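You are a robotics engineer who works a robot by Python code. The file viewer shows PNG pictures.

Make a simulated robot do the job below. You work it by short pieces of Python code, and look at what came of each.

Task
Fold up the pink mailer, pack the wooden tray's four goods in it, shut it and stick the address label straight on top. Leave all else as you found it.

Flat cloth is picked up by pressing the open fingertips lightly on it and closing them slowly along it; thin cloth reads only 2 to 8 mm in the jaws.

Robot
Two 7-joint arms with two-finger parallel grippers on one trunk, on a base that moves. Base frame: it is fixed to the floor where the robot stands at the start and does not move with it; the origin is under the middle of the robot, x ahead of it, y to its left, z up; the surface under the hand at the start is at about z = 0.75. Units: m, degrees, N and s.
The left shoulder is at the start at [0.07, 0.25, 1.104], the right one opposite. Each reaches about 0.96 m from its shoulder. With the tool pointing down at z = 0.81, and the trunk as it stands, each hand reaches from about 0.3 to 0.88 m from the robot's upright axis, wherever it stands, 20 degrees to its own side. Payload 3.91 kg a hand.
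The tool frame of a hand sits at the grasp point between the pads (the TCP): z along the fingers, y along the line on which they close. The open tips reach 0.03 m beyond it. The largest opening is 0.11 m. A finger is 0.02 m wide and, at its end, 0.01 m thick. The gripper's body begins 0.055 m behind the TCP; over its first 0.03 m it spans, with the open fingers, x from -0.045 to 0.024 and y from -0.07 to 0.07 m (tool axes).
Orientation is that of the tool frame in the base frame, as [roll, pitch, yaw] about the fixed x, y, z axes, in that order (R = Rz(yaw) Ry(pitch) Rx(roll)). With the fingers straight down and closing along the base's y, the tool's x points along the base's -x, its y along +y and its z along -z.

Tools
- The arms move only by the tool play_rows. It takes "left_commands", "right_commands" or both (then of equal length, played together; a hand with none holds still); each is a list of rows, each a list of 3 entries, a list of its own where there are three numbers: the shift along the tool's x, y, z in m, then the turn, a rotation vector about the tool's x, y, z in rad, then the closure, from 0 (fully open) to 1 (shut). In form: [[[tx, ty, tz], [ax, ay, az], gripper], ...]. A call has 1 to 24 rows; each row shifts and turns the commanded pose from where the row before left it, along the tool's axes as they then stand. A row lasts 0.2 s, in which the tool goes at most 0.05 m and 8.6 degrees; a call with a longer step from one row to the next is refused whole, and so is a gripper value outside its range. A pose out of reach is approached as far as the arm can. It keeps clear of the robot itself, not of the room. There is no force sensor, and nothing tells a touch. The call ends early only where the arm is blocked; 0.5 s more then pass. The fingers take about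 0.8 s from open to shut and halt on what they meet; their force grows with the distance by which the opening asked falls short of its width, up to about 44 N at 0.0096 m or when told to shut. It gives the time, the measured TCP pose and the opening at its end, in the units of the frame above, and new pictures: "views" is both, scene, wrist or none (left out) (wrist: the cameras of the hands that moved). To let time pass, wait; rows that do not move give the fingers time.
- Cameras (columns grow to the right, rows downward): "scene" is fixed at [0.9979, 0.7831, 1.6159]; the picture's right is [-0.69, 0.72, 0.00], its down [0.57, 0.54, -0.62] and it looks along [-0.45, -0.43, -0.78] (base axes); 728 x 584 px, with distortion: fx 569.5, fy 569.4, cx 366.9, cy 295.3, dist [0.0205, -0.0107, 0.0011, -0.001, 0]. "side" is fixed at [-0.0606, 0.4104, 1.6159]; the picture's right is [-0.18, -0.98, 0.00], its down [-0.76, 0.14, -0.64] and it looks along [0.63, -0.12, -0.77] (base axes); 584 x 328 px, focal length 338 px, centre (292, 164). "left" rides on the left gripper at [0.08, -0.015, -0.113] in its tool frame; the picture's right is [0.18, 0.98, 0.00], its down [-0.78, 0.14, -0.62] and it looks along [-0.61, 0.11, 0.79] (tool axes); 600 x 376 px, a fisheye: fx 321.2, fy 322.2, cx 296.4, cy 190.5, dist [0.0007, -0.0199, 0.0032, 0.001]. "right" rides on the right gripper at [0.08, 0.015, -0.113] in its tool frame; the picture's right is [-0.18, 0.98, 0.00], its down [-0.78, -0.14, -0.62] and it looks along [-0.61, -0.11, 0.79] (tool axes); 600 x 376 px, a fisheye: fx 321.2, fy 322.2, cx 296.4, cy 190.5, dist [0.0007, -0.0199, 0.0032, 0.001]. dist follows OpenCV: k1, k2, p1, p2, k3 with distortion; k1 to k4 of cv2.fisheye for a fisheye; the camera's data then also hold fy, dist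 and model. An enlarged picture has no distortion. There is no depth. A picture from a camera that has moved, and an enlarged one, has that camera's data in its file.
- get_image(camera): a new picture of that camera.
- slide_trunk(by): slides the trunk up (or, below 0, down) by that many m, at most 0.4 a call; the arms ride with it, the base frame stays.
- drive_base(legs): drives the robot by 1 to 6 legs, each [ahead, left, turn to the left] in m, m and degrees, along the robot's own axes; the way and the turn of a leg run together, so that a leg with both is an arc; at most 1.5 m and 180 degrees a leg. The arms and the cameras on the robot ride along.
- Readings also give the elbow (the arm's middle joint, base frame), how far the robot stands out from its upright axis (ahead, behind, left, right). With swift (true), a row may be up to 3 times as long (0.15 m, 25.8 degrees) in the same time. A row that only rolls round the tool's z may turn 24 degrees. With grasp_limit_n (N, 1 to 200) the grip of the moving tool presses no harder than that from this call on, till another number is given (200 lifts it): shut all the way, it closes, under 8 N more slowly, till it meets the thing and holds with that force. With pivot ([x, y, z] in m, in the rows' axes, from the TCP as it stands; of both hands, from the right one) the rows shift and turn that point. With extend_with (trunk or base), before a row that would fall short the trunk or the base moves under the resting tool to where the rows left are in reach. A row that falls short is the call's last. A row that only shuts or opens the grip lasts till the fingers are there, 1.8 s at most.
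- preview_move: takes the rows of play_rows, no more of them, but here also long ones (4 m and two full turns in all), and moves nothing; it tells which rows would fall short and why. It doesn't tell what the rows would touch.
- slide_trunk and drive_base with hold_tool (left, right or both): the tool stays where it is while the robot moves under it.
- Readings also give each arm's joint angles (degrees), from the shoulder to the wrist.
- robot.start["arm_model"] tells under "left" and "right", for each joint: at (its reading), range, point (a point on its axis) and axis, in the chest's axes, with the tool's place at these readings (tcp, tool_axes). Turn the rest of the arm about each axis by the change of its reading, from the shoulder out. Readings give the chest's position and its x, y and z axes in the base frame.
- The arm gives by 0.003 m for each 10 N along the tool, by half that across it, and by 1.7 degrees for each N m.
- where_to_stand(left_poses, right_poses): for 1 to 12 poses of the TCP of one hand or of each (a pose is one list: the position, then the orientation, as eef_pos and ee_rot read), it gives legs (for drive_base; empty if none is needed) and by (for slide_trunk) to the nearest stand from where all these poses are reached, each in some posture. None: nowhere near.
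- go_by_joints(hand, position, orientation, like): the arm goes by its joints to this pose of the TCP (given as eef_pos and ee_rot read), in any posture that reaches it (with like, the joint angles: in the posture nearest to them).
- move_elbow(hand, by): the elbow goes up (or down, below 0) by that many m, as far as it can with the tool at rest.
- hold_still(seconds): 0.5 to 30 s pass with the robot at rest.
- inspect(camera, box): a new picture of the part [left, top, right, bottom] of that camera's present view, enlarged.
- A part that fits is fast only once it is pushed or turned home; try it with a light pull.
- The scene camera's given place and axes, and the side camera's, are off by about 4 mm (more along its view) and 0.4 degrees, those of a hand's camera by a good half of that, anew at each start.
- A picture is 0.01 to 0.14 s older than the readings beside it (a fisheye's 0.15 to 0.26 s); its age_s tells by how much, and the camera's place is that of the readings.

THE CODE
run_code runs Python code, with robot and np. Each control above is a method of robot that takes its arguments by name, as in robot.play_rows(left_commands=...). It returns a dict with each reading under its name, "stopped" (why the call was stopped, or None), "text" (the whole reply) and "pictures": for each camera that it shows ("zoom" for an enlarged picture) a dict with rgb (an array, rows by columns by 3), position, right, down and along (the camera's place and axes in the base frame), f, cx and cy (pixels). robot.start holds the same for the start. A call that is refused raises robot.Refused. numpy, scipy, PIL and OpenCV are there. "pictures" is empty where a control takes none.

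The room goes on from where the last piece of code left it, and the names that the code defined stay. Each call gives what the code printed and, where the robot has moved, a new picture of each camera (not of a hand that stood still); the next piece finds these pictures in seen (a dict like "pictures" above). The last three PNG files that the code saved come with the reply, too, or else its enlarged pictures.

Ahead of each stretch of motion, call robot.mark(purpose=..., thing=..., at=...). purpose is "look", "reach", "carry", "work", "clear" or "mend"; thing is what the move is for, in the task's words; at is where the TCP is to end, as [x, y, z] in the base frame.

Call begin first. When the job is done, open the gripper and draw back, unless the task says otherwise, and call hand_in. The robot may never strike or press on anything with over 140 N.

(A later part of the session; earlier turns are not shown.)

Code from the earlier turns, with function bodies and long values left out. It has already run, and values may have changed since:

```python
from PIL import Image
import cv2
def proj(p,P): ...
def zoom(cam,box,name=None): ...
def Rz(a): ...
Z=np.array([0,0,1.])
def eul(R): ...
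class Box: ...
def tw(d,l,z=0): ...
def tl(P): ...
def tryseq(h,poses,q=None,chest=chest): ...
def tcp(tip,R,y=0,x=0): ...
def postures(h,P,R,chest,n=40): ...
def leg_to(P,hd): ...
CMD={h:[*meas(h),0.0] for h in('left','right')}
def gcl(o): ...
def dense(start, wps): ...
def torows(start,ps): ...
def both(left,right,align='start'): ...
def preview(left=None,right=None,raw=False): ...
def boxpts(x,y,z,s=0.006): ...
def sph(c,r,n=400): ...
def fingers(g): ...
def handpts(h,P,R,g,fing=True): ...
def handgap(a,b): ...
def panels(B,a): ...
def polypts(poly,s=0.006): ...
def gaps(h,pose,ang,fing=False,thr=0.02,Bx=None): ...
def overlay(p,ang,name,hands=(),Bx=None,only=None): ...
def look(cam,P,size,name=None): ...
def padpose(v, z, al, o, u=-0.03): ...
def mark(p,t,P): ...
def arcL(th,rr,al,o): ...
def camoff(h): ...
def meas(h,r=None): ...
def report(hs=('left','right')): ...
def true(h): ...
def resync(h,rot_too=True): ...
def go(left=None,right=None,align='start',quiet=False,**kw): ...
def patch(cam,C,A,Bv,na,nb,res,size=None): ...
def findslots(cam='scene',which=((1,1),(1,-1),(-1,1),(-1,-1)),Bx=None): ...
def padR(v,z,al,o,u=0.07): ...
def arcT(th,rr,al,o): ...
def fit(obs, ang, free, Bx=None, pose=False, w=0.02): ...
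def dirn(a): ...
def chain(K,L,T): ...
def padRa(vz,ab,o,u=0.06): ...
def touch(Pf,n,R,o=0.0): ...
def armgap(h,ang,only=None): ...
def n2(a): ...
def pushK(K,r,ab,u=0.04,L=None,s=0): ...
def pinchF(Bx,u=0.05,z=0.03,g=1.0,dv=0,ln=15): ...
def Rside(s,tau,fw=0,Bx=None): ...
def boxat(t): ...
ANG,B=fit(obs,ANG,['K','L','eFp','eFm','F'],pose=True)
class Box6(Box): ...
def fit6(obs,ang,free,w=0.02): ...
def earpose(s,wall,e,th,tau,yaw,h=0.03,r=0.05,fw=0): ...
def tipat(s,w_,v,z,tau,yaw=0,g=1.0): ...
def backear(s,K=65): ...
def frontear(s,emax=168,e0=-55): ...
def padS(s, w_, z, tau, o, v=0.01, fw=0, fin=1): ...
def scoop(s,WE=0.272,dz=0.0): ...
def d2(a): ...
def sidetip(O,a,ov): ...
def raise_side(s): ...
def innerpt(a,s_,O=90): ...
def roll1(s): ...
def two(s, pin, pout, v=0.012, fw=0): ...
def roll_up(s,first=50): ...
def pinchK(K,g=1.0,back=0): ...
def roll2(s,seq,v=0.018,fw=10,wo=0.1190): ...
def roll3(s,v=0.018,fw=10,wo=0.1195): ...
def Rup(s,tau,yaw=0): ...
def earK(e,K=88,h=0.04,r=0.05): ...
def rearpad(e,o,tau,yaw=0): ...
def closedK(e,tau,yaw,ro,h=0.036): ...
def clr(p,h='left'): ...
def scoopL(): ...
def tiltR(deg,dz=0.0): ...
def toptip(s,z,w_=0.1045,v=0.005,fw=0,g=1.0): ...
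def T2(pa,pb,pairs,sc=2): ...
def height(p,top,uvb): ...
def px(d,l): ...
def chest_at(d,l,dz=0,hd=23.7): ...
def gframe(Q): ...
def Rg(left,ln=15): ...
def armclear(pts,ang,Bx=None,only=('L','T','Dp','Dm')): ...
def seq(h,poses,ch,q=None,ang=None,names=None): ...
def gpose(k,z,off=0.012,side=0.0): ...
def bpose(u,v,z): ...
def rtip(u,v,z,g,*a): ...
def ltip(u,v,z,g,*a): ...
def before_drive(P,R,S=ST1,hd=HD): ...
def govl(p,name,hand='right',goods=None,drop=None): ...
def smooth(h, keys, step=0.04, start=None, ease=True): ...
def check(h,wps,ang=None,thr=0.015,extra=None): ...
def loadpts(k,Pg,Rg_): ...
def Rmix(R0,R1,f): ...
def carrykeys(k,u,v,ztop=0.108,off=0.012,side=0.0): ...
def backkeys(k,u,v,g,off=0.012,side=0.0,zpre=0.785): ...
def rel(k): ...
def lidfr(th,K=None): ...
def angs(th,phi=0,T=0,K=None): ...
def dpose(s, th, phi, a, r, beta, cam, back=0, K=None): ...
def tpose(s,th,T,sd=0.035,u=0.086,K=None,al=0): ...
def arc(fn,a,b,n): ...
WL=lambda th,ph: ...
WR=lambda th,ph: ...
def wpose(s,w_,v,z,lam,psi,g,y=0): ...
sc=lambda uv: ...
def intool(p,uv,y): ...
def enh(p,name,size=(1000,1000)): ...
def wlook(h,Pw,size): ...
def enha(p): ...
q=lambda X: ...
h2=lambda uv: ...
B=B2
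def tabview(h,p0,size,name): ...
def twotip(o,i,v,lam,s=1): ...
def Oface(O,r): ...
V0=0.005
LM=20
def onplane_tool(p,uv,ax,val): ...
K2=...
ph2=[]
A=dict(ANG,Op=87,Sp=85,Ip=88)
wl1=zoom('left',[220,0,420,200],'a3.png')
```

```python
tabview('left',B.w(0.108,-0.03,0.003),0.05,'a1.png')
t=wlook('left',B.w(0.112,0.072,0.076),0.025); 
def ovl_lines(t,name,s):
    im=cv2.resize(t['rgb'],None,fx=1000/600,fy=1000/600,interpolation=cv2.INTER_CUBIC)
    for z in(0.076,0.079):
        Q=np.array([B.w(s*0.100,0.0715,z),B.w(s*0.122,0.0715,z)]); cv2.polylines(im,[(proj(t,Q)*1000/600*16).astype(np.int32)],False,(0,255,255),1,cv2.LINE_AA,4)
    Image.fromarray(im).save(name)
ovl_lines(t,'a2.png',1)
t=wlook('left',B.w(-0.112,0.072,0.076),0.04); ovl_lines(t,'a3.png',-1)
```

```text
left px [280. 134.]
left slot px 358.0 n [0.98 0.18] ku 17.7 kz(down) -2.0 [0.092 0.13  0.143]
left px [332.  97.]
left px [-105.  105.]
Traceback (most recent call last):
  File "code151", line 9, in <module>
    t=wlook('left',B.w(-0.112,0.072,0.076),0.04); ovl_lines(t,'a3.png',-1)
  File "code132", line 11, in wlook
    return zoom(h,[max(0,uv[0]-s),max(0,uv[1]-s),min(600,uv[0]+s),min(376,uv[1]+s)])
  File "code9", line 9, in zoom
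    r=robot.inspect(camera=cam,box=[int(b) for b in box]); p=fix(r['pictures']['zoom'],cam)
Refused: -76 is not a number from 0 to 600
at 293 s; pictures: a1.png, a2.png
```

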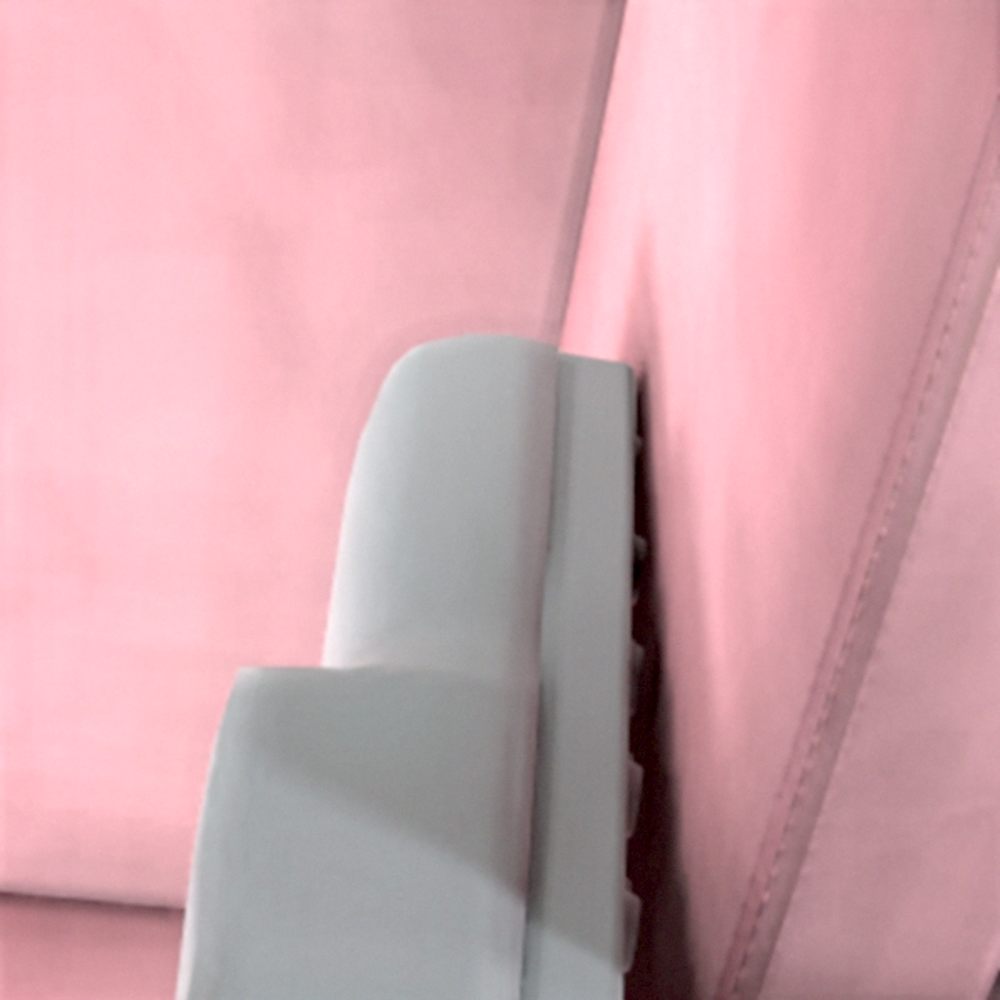

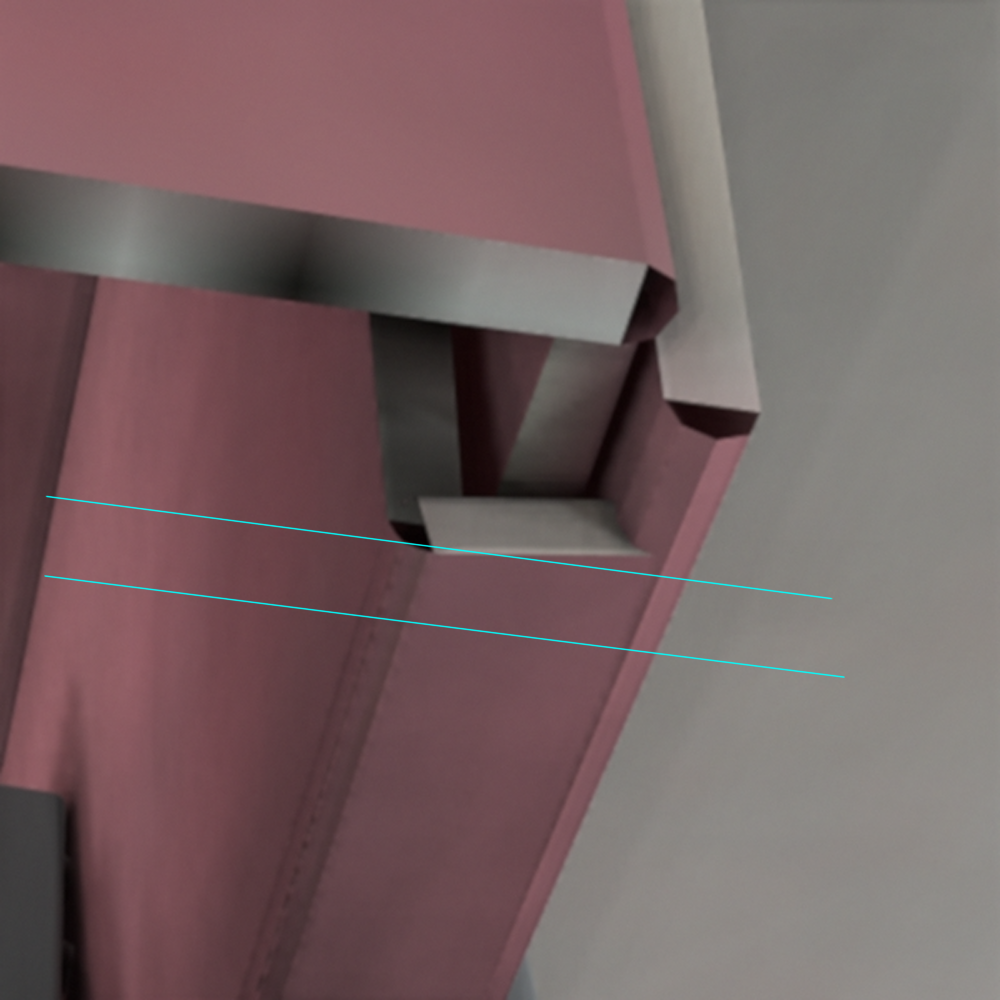

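```python
Pr,Rr,_=CMD['right']
mark('clear','right side wall',Pr+0.02*Z)
go(right=[(Pr+0.004*Z,Rr,gcl(0.036)),(Pr+0.004*Z-0.02*Rr[:,2],Rr,gcl(0.036),0.02)],grasp_limit_n=30)
p0=B.w(-0.108,-0.04,0.003)
tabview('right',p0,0.045,'a1.png'); tabview('left',p0,0.045,'a2.png');
```

```text
right tip(box) [-117.2  -12.8   38.7] err [-0.3  0.4  0.7] read-cam [ 0.9  0.8 -0.4] rot err [-0.  -0.2  0. ] open 0.0358 q [ 103.   18. -124.  115. -119.   76.  100.]
right px [266. 103.]
right slot px 601.0 n [ 0.99 -0.12] ku -19.4 kz(down) -1.8 [-0.089 -0.016  0.201]
left px [ 20. 129.]
left slot px 456.0 n [ 0.65 -0.76] ku 8.9 kz(down) 12.7 [0.092 0.13  0.142]
at 295 s; pictures: scene, right, side, a1.png, a2.png
```

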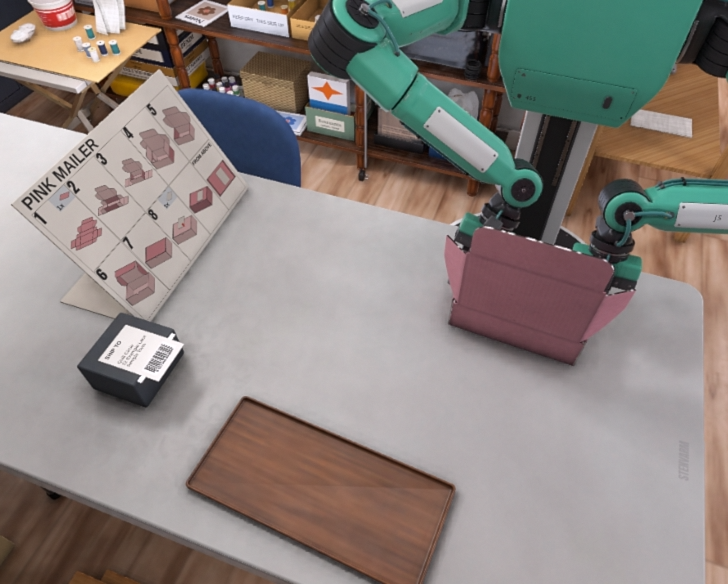

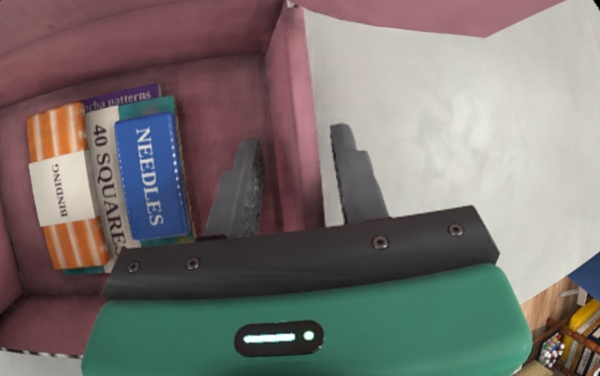

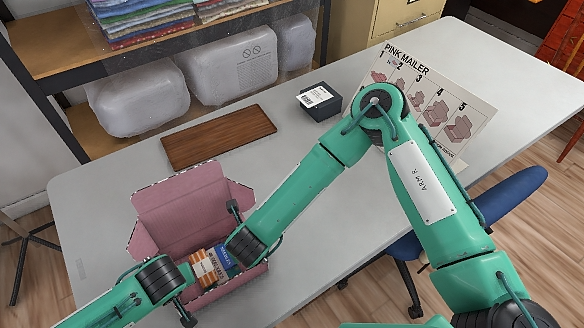

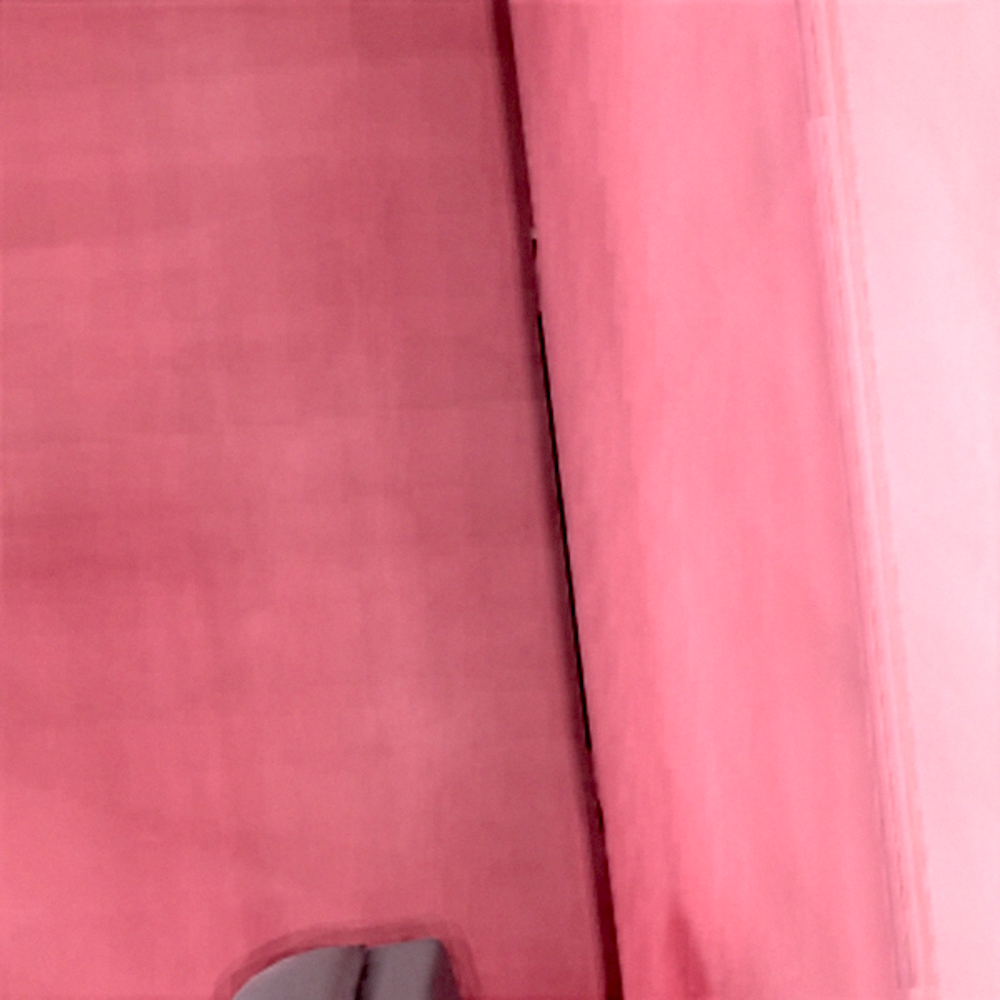

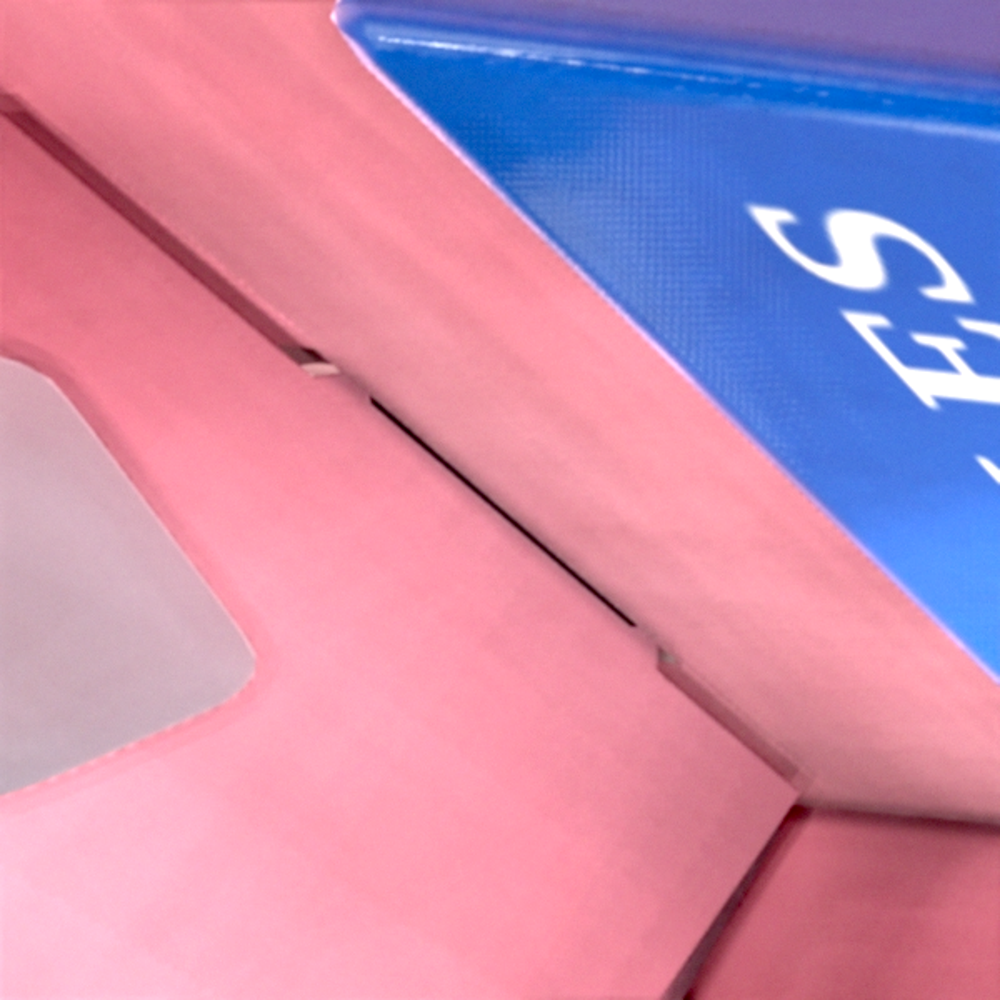

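```python
mark('work','press the right tabs home',Pr)
go(right=[(Pr+0.004*Z,Rr,gcl(0.036),0.02),(Pr-0.0085*Z,Rr,gcl(0.034),0.005)])
tabview('left',p0,0.045,'a1.png')
go(right=[(None,None,1.0)],grasp_limit_n=8)
tabview('left',p0,0.045,'a2.png'); tabview('right',p0,0.045,'a3.png');
```

```text
right tip(box) [-119.2  -19.5   17.1] err [1.5 2.3 9.2] read-cam [-0.7  0.4 -0.7] rot err [ 0.7 -2.1 -0.2] open 0.0345 q [ 100.   19. -125.  112. -119.   73.   98.]
left px [ 21. 129.]
left slot px 455.0 n [ 0.65 -0.76] ku 8.9 kz(down) 12.7 [0.092 0.13  0.142]
right tip(box) [-120.5  -18.8   16.2] err [0.4 2.9 8.3] read-cam [-0.2 -0.3  0. ] rot err [ 0.5 -2.5  0.4] open 0.0245 q [ 100.   19. -125.  112. -119.   74.   98.]
left px [ 20. 129.]
left slot px 455.0 n [ 0.65 -0.76] ku 8.9 kz(down) 12.7 [0.092 0.13  0.142]
right px [265. 107.]
right slot px 648.0 n [ 0.99 -0.13] ku -20.9 kz(down) -1.7 [-0.093 -0.028  0.178]
at 297 s; pictures: scene, right, side, a1.png, a2.png, a3.png
```

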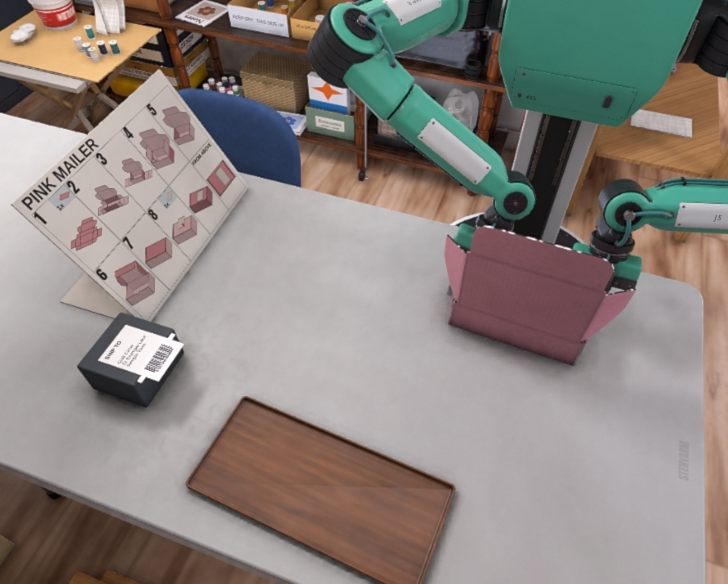

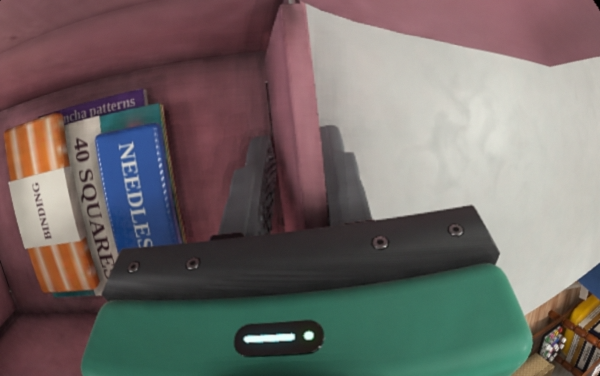

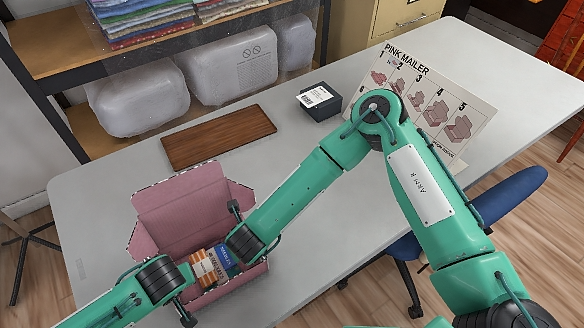

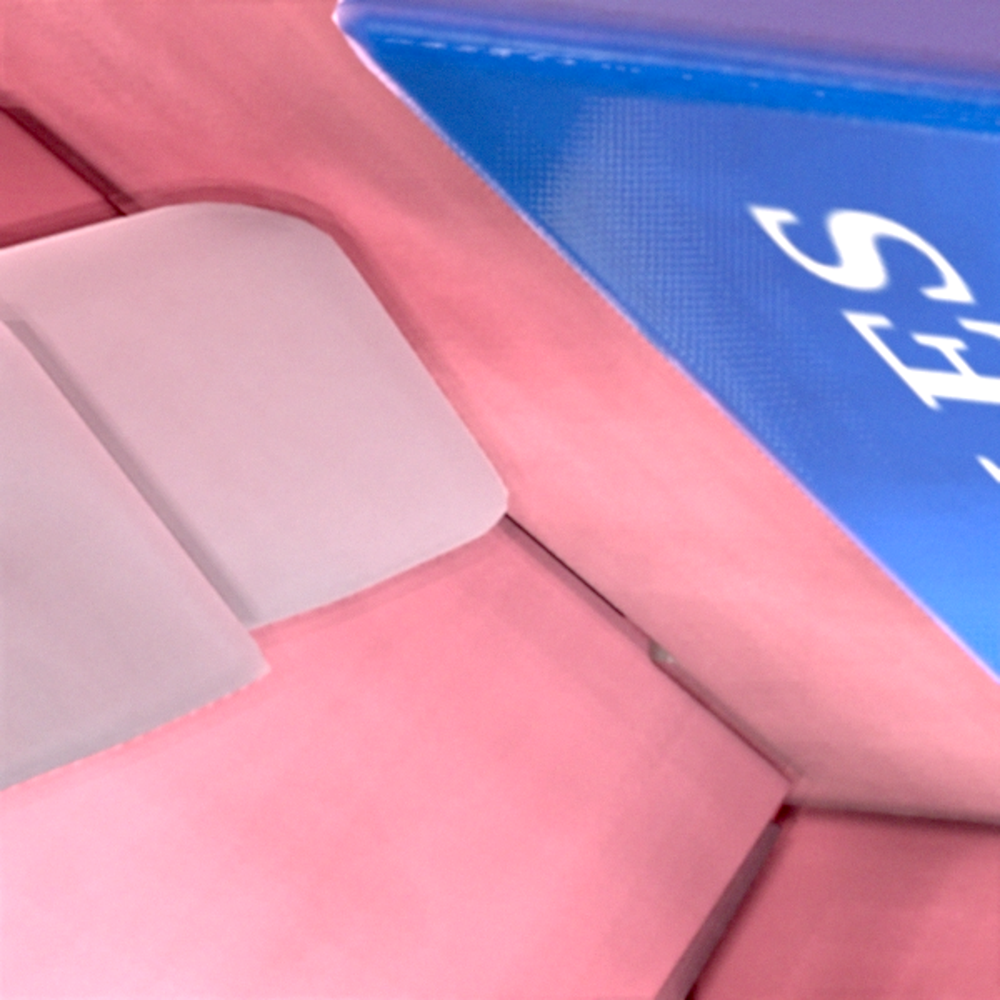

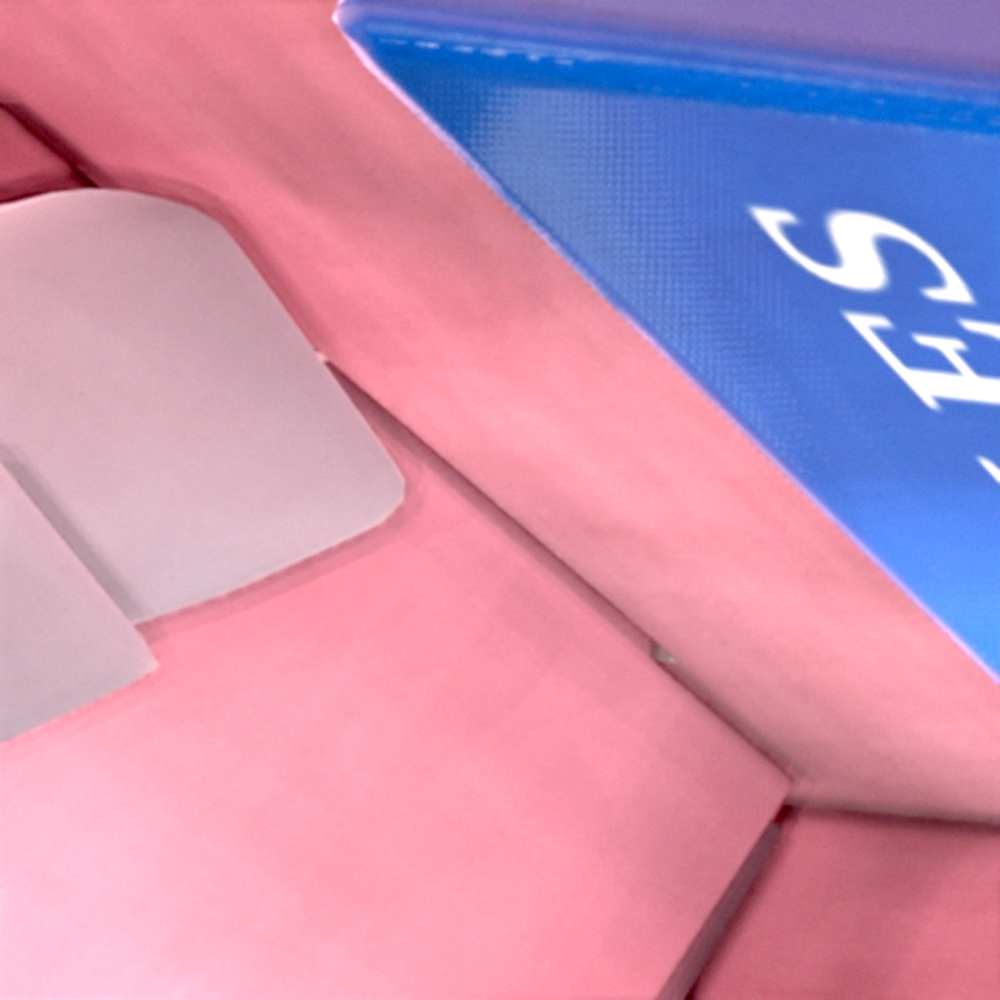

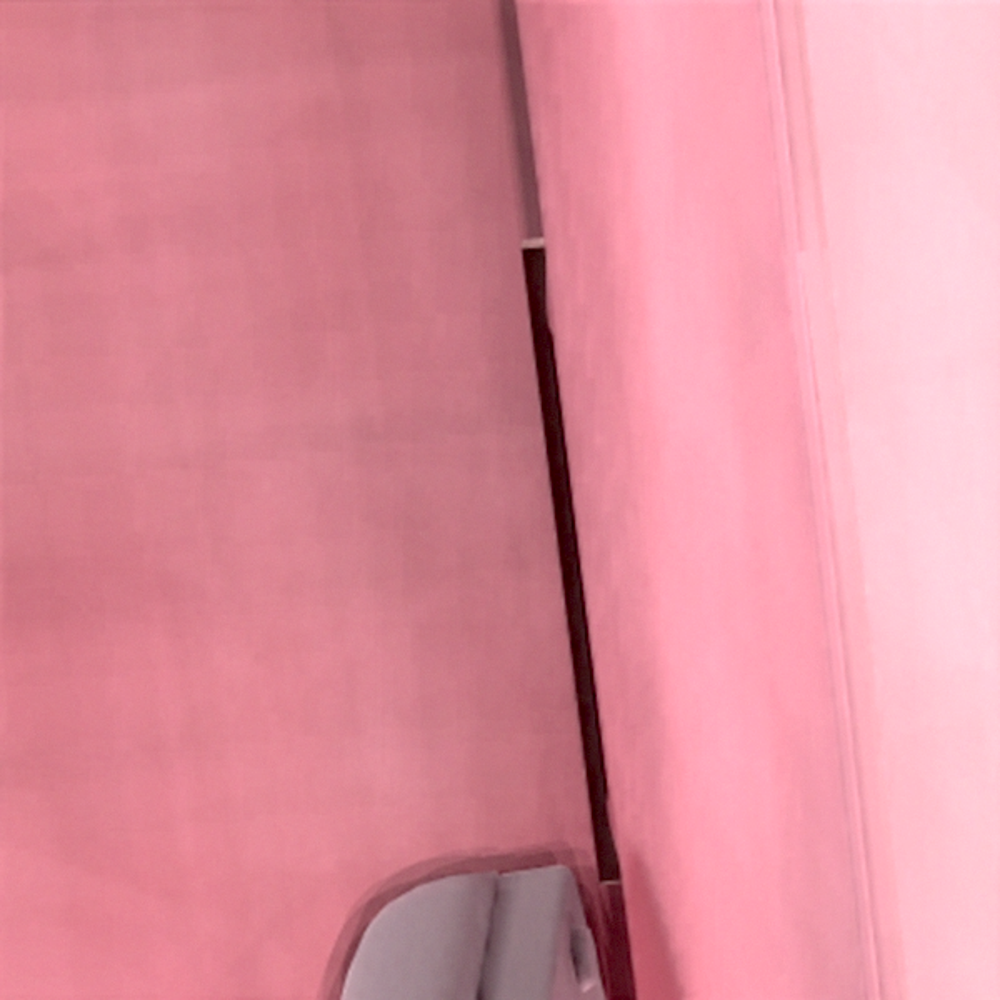

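```python
mark('clear','right side wall',Pr+0.02*Z)
go(right=[(None,None,gcl(0.036))],grasp_limit_n=30)
tabview('left',p0,0.045,'a1.png')
go(right=[(Pr+0.004*Z,Rr,gcl(0.036)),(Pr+0.004*Z-0.02*Rr[:,2],Rr,gcl(0.036),0.02)])
tabview('left',p0,0.045,'a2.png'); tabview('right',p0,0.045,'a3.png');
```

```text
right tip(box) [-119.6  -19.3   16.3] err [1.2 2.5 8.4] read-cam [-0.1  0.2 -0.3] rot err [ 0.7 -2.4 -0.4] open 0.0362 q [ 100.   19. -125.  112. -119.   73.   98.]
left px [ 20. 129.]
left slot px 456.0 n [ 0.65 -0.76] ku 8.9 kz(down) 12.7 [0.092 0.13  0.142]
right tip(box) [-118.1  -12.1   38.5] err [-1.4  1.1  0.5] read-cam [-0.1  1.   0. ] rot err [ 0.1 -0.  -0.3] open 0.0362 q [ 103.   19. -124.  115. -119.   76.  100.]
left px [ 20. 129.]
left slot px 461.0 n [ 0.65 -0.76] ku 8.9 kz(down) 12.8 [0.092 0.129 0.142]
right px [266. 102.]
right slot px 603.0 n [ 0.99 -0.11] ku -19.4 kz(down) -1.8 [-0.089 -0.015  0.201]
at 299 s; pictures: scene, right, side, a1.png, a2.png, a3.png
```

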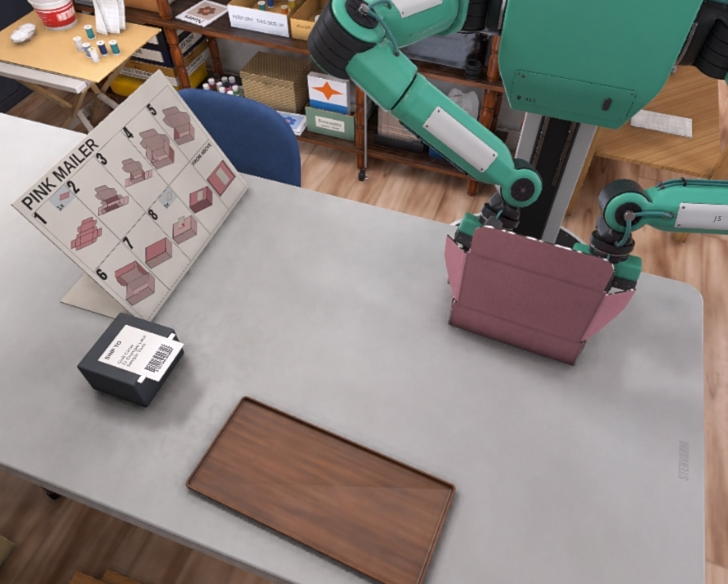

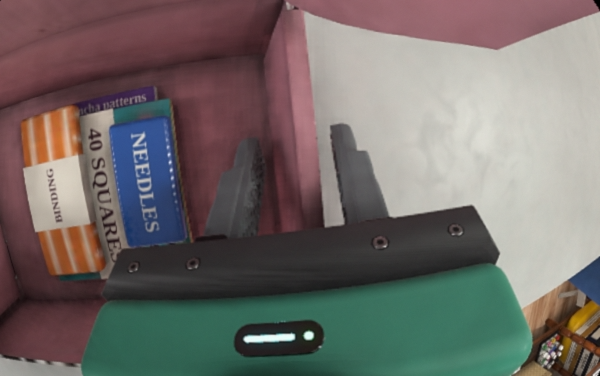

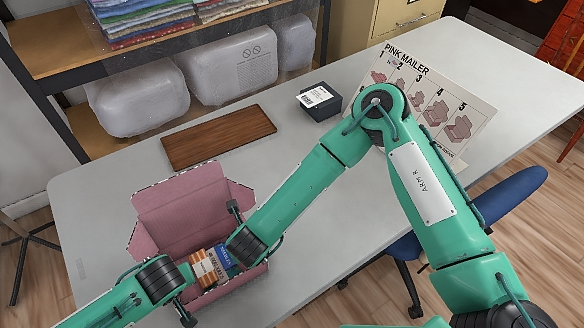

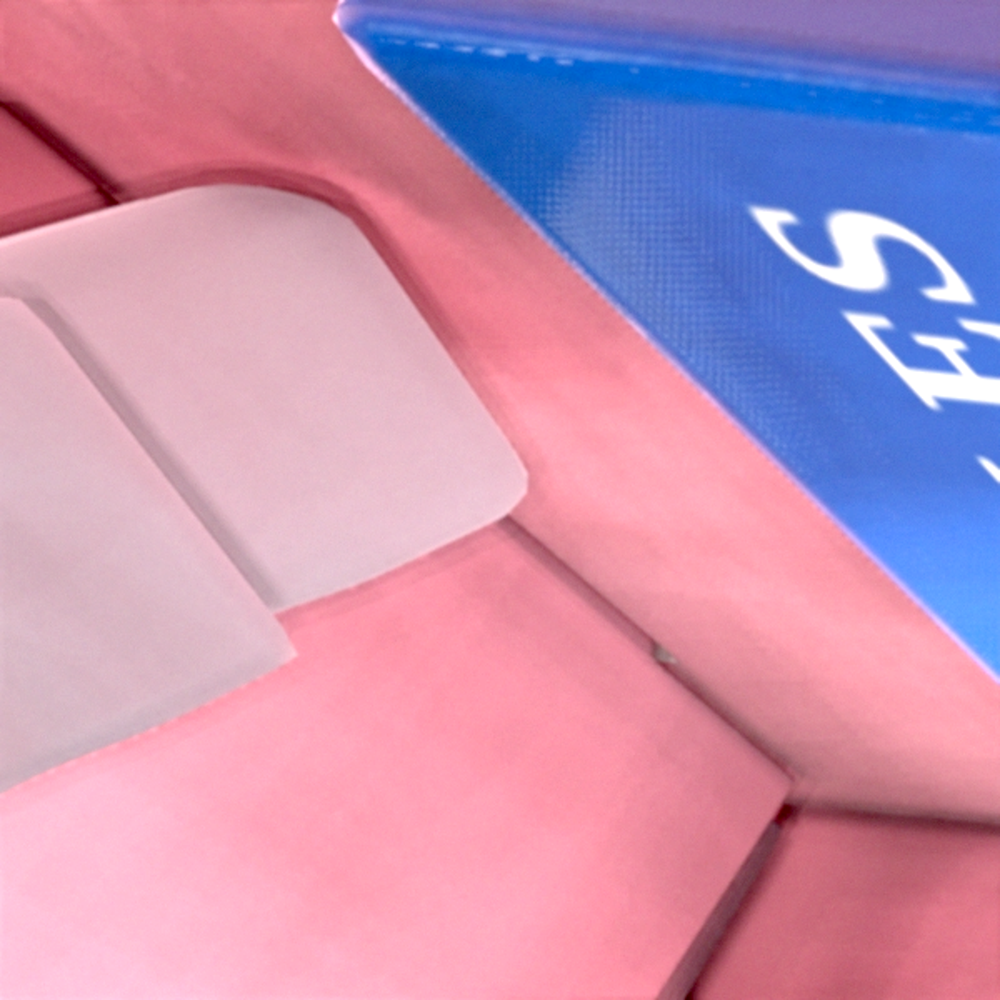

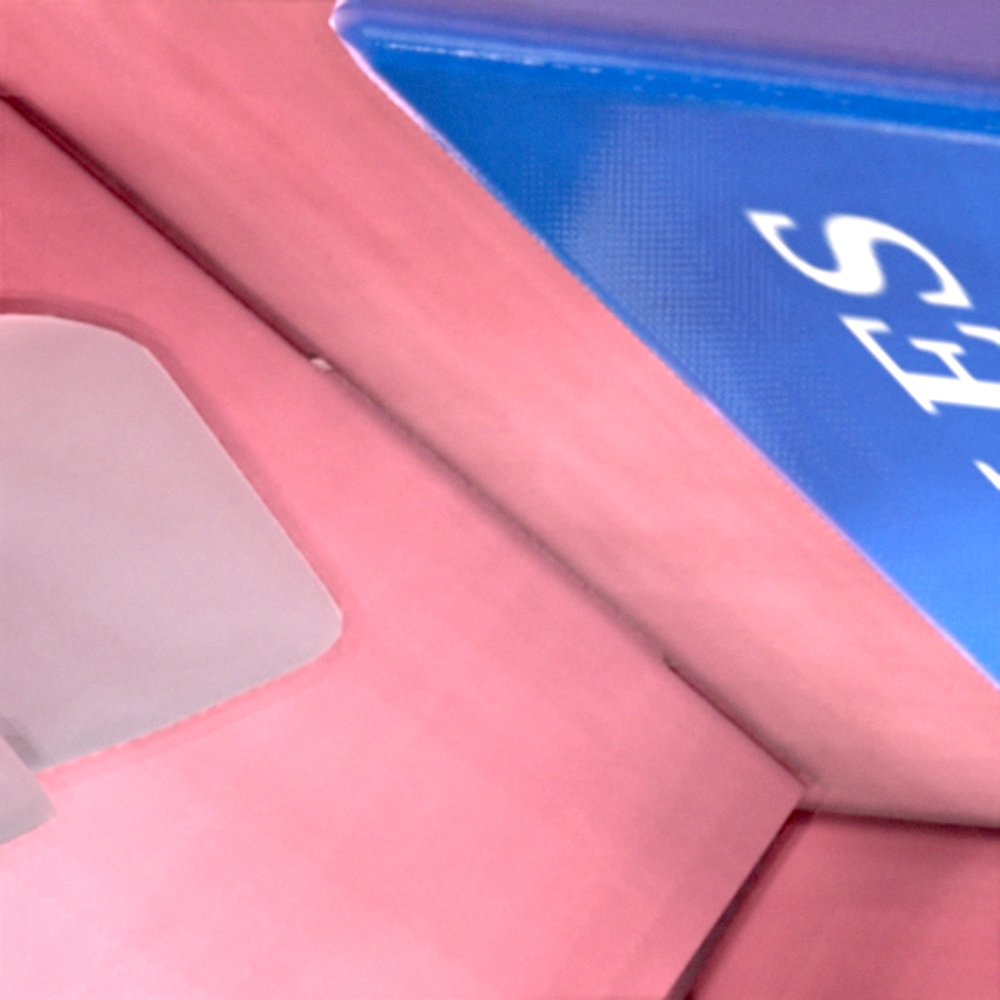

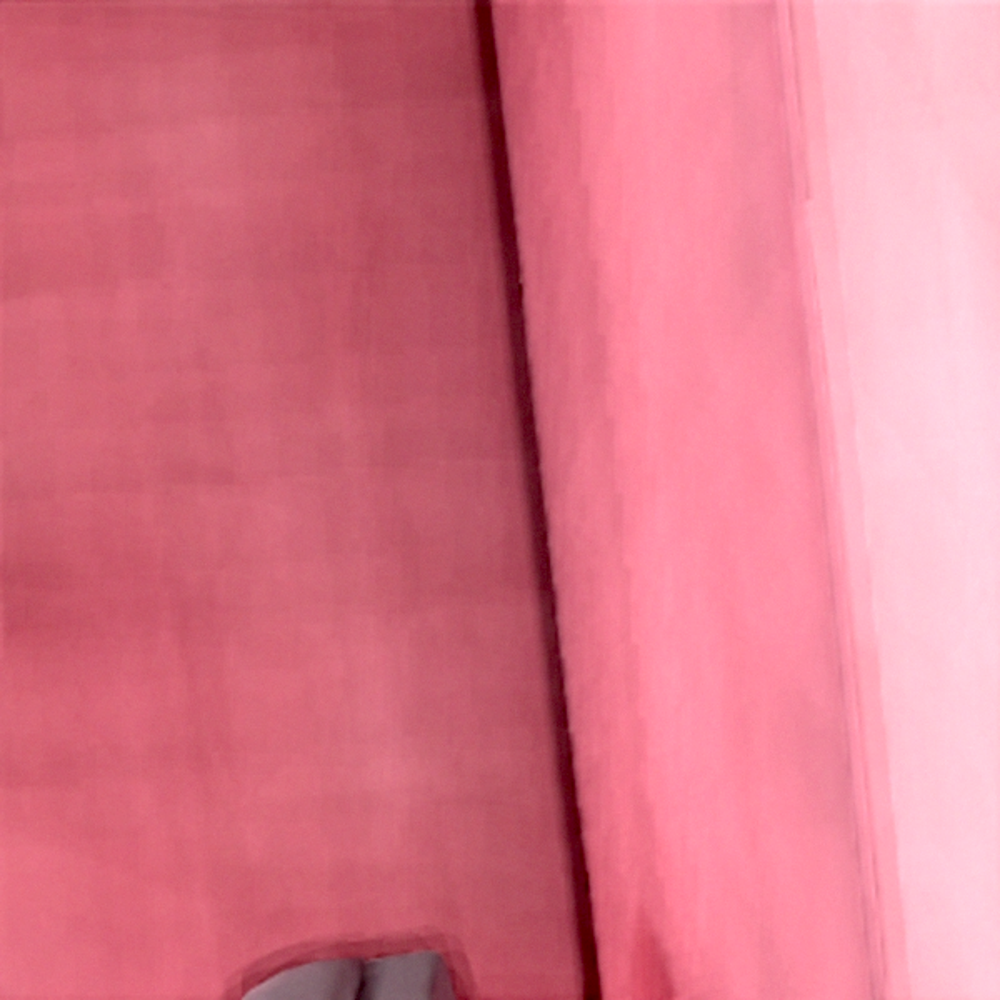

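```python
hovR=wpose(-1,0.125,0.03,0.11,25,0,gcl(0.036))
la=wpose(1,0.119,-0.018,0.029,34,15,gcl(0.036)); lb=wpose(1,0.119,-0.018,0.0125,34,15,gcl(0.034))
ANG.update(Op=89,Sp=88,Ip=93,eKp=90,eFp=90)
wr=smooth('right',[wpose(-1,0.118,0.01,0.075,27,6,gcl(0.036)),hovR],step=0.025)
wl=[wpose(1,0.1135,V0,0.039,LM,5,1.0)+(0.007,),(None,None,gcl(0.034),0.045,8,2),la+(0.01,5)]
check('right',wr,thr=0.012); check('left',wl[2:],thr=0.012); print(gaps('left',la,ANG,thr=0.02),handgap(la,hovR))
mark('work','press the left tabs home',lb[0])
go(left=wl,right=wr,grasp_limit_n=30)
q0=B.w(0.108,0.04,0.003)
tabview('right',q0,0.045,'a1.png'); wl1=zoom('left',[150,0,450,230],'a2.png')
```

```text
right gaps {'eFm': 12, 'Im': 7}
left gaps {'eFp': 1, 'eKp': 2, 'Op': 0, 'Ip': 0}
{'F': 13, 'eFp': 11, 'Op': 8, 'Ip': 7} 0.06711726554332177
left tip(box) [118.5 -18.5  31.2] err [-0.5 -0.4  2.2] read-cam [-0.9  0.8  0.6] rot err [ 0.  -0.2  0.1] open 0.0347 q [  79.   34. -101.  118.   38.  -90.   83.]
right tip(box) [-125.6   29.8  109.4] err [-0.5 -0.2 -0.6] read-cam [0.3 0.9 0. ] rot err [-0.1  0.  -0.2] open 0.0362 q [ 109.   31. -118.  127. -113.   71.  104.]
right px [ 90. 186.]
right slot px 388.0 n [ 0.95 -0.31] ku -11.5 kz(down) 10.5 [-0.14   0.017  0.273]
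at 301 s; pictures: scene, right, left, side, a1.png, a2.png
```

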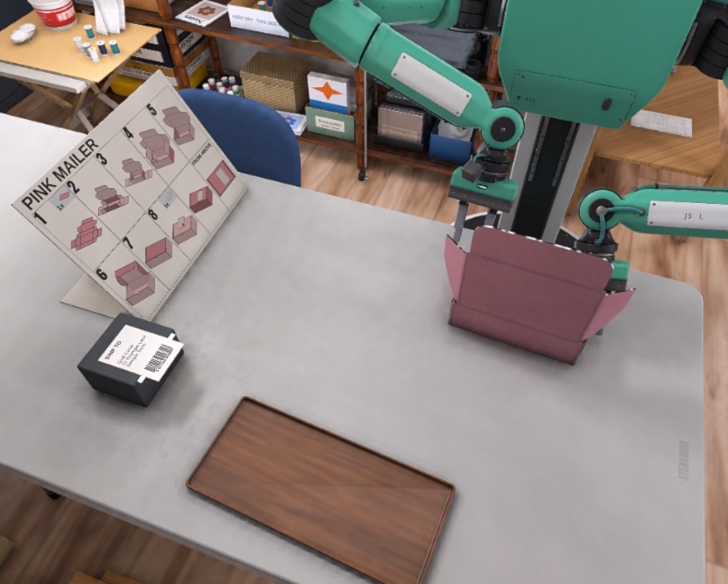

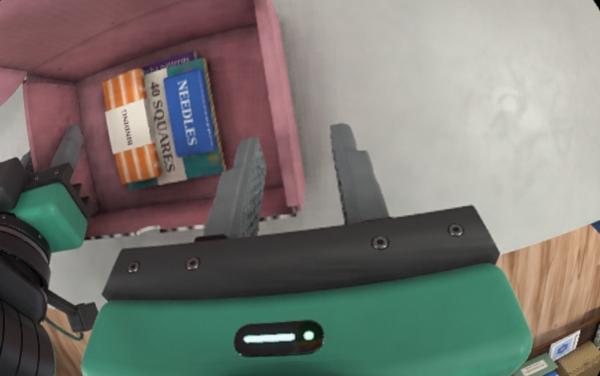

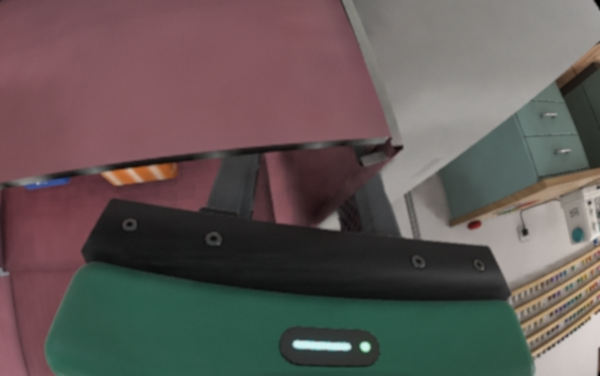

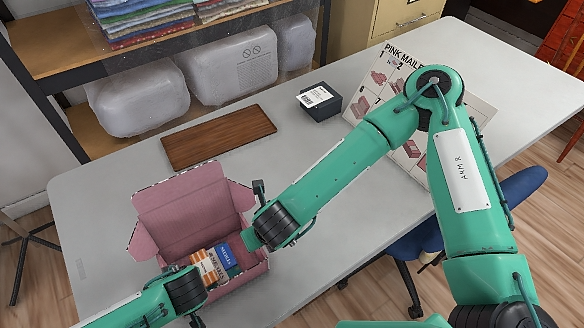

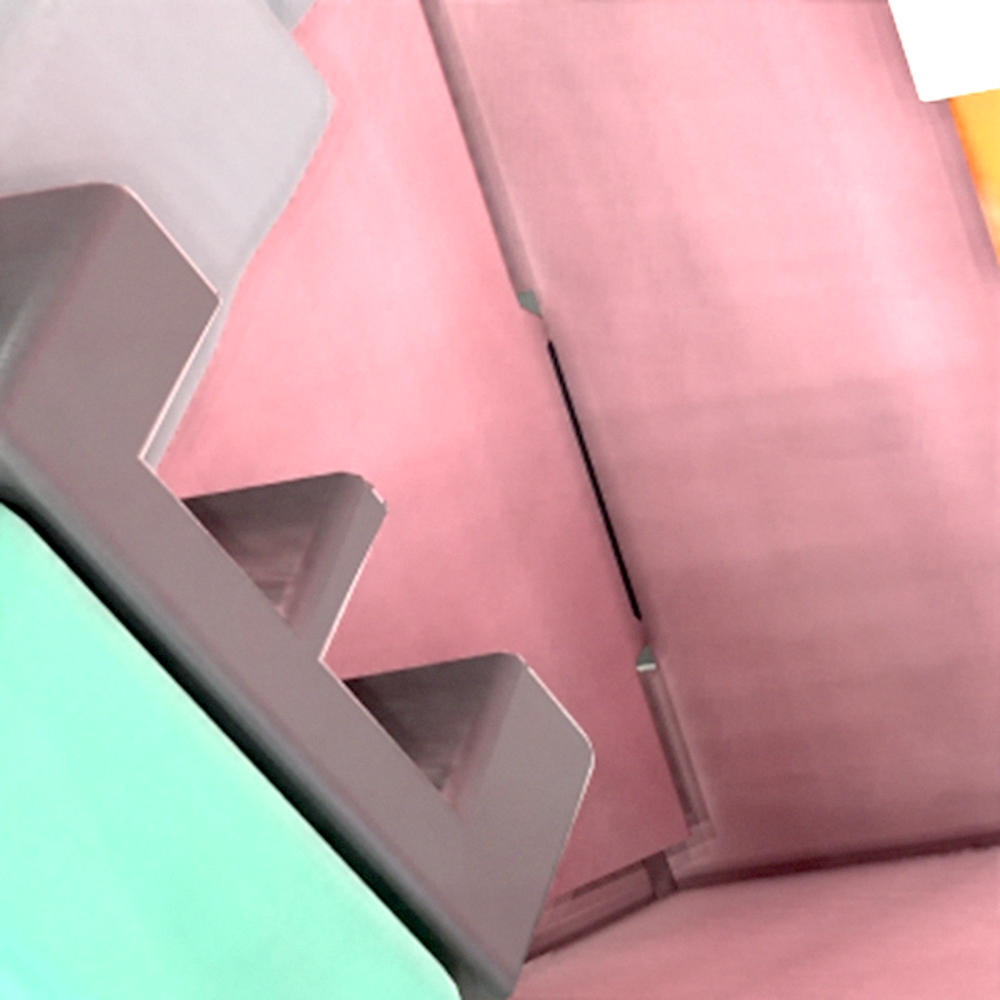

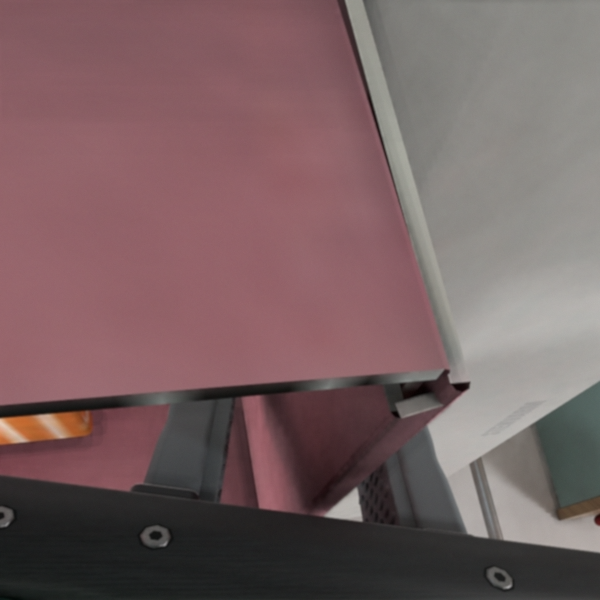

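```python
go(left=[lb+(0.005,)])
tabview('right',q0,0.045,'a1.png'); wl1=zoom('left',[150,0,450,230],'a2.png')
```

```text
left tip(box) [118.2 -17.1  19.6] err [-0.6  0.6  7.5] read-cam [-0.1 -0.1  0.7] rot err [0.6 0.9 0.2] open 0.0338 q [  78.   34. -101.  118.   38.  -89.   82.]
right px [ 92. 183.]
right slot px 386.0 n [ 0.95 -0.31] ku -11.4 kz(down) 10.3 [-0.139  0.018  0.275]
at 303 s; pictures: scene, left, side, a1.png, a2.png
```

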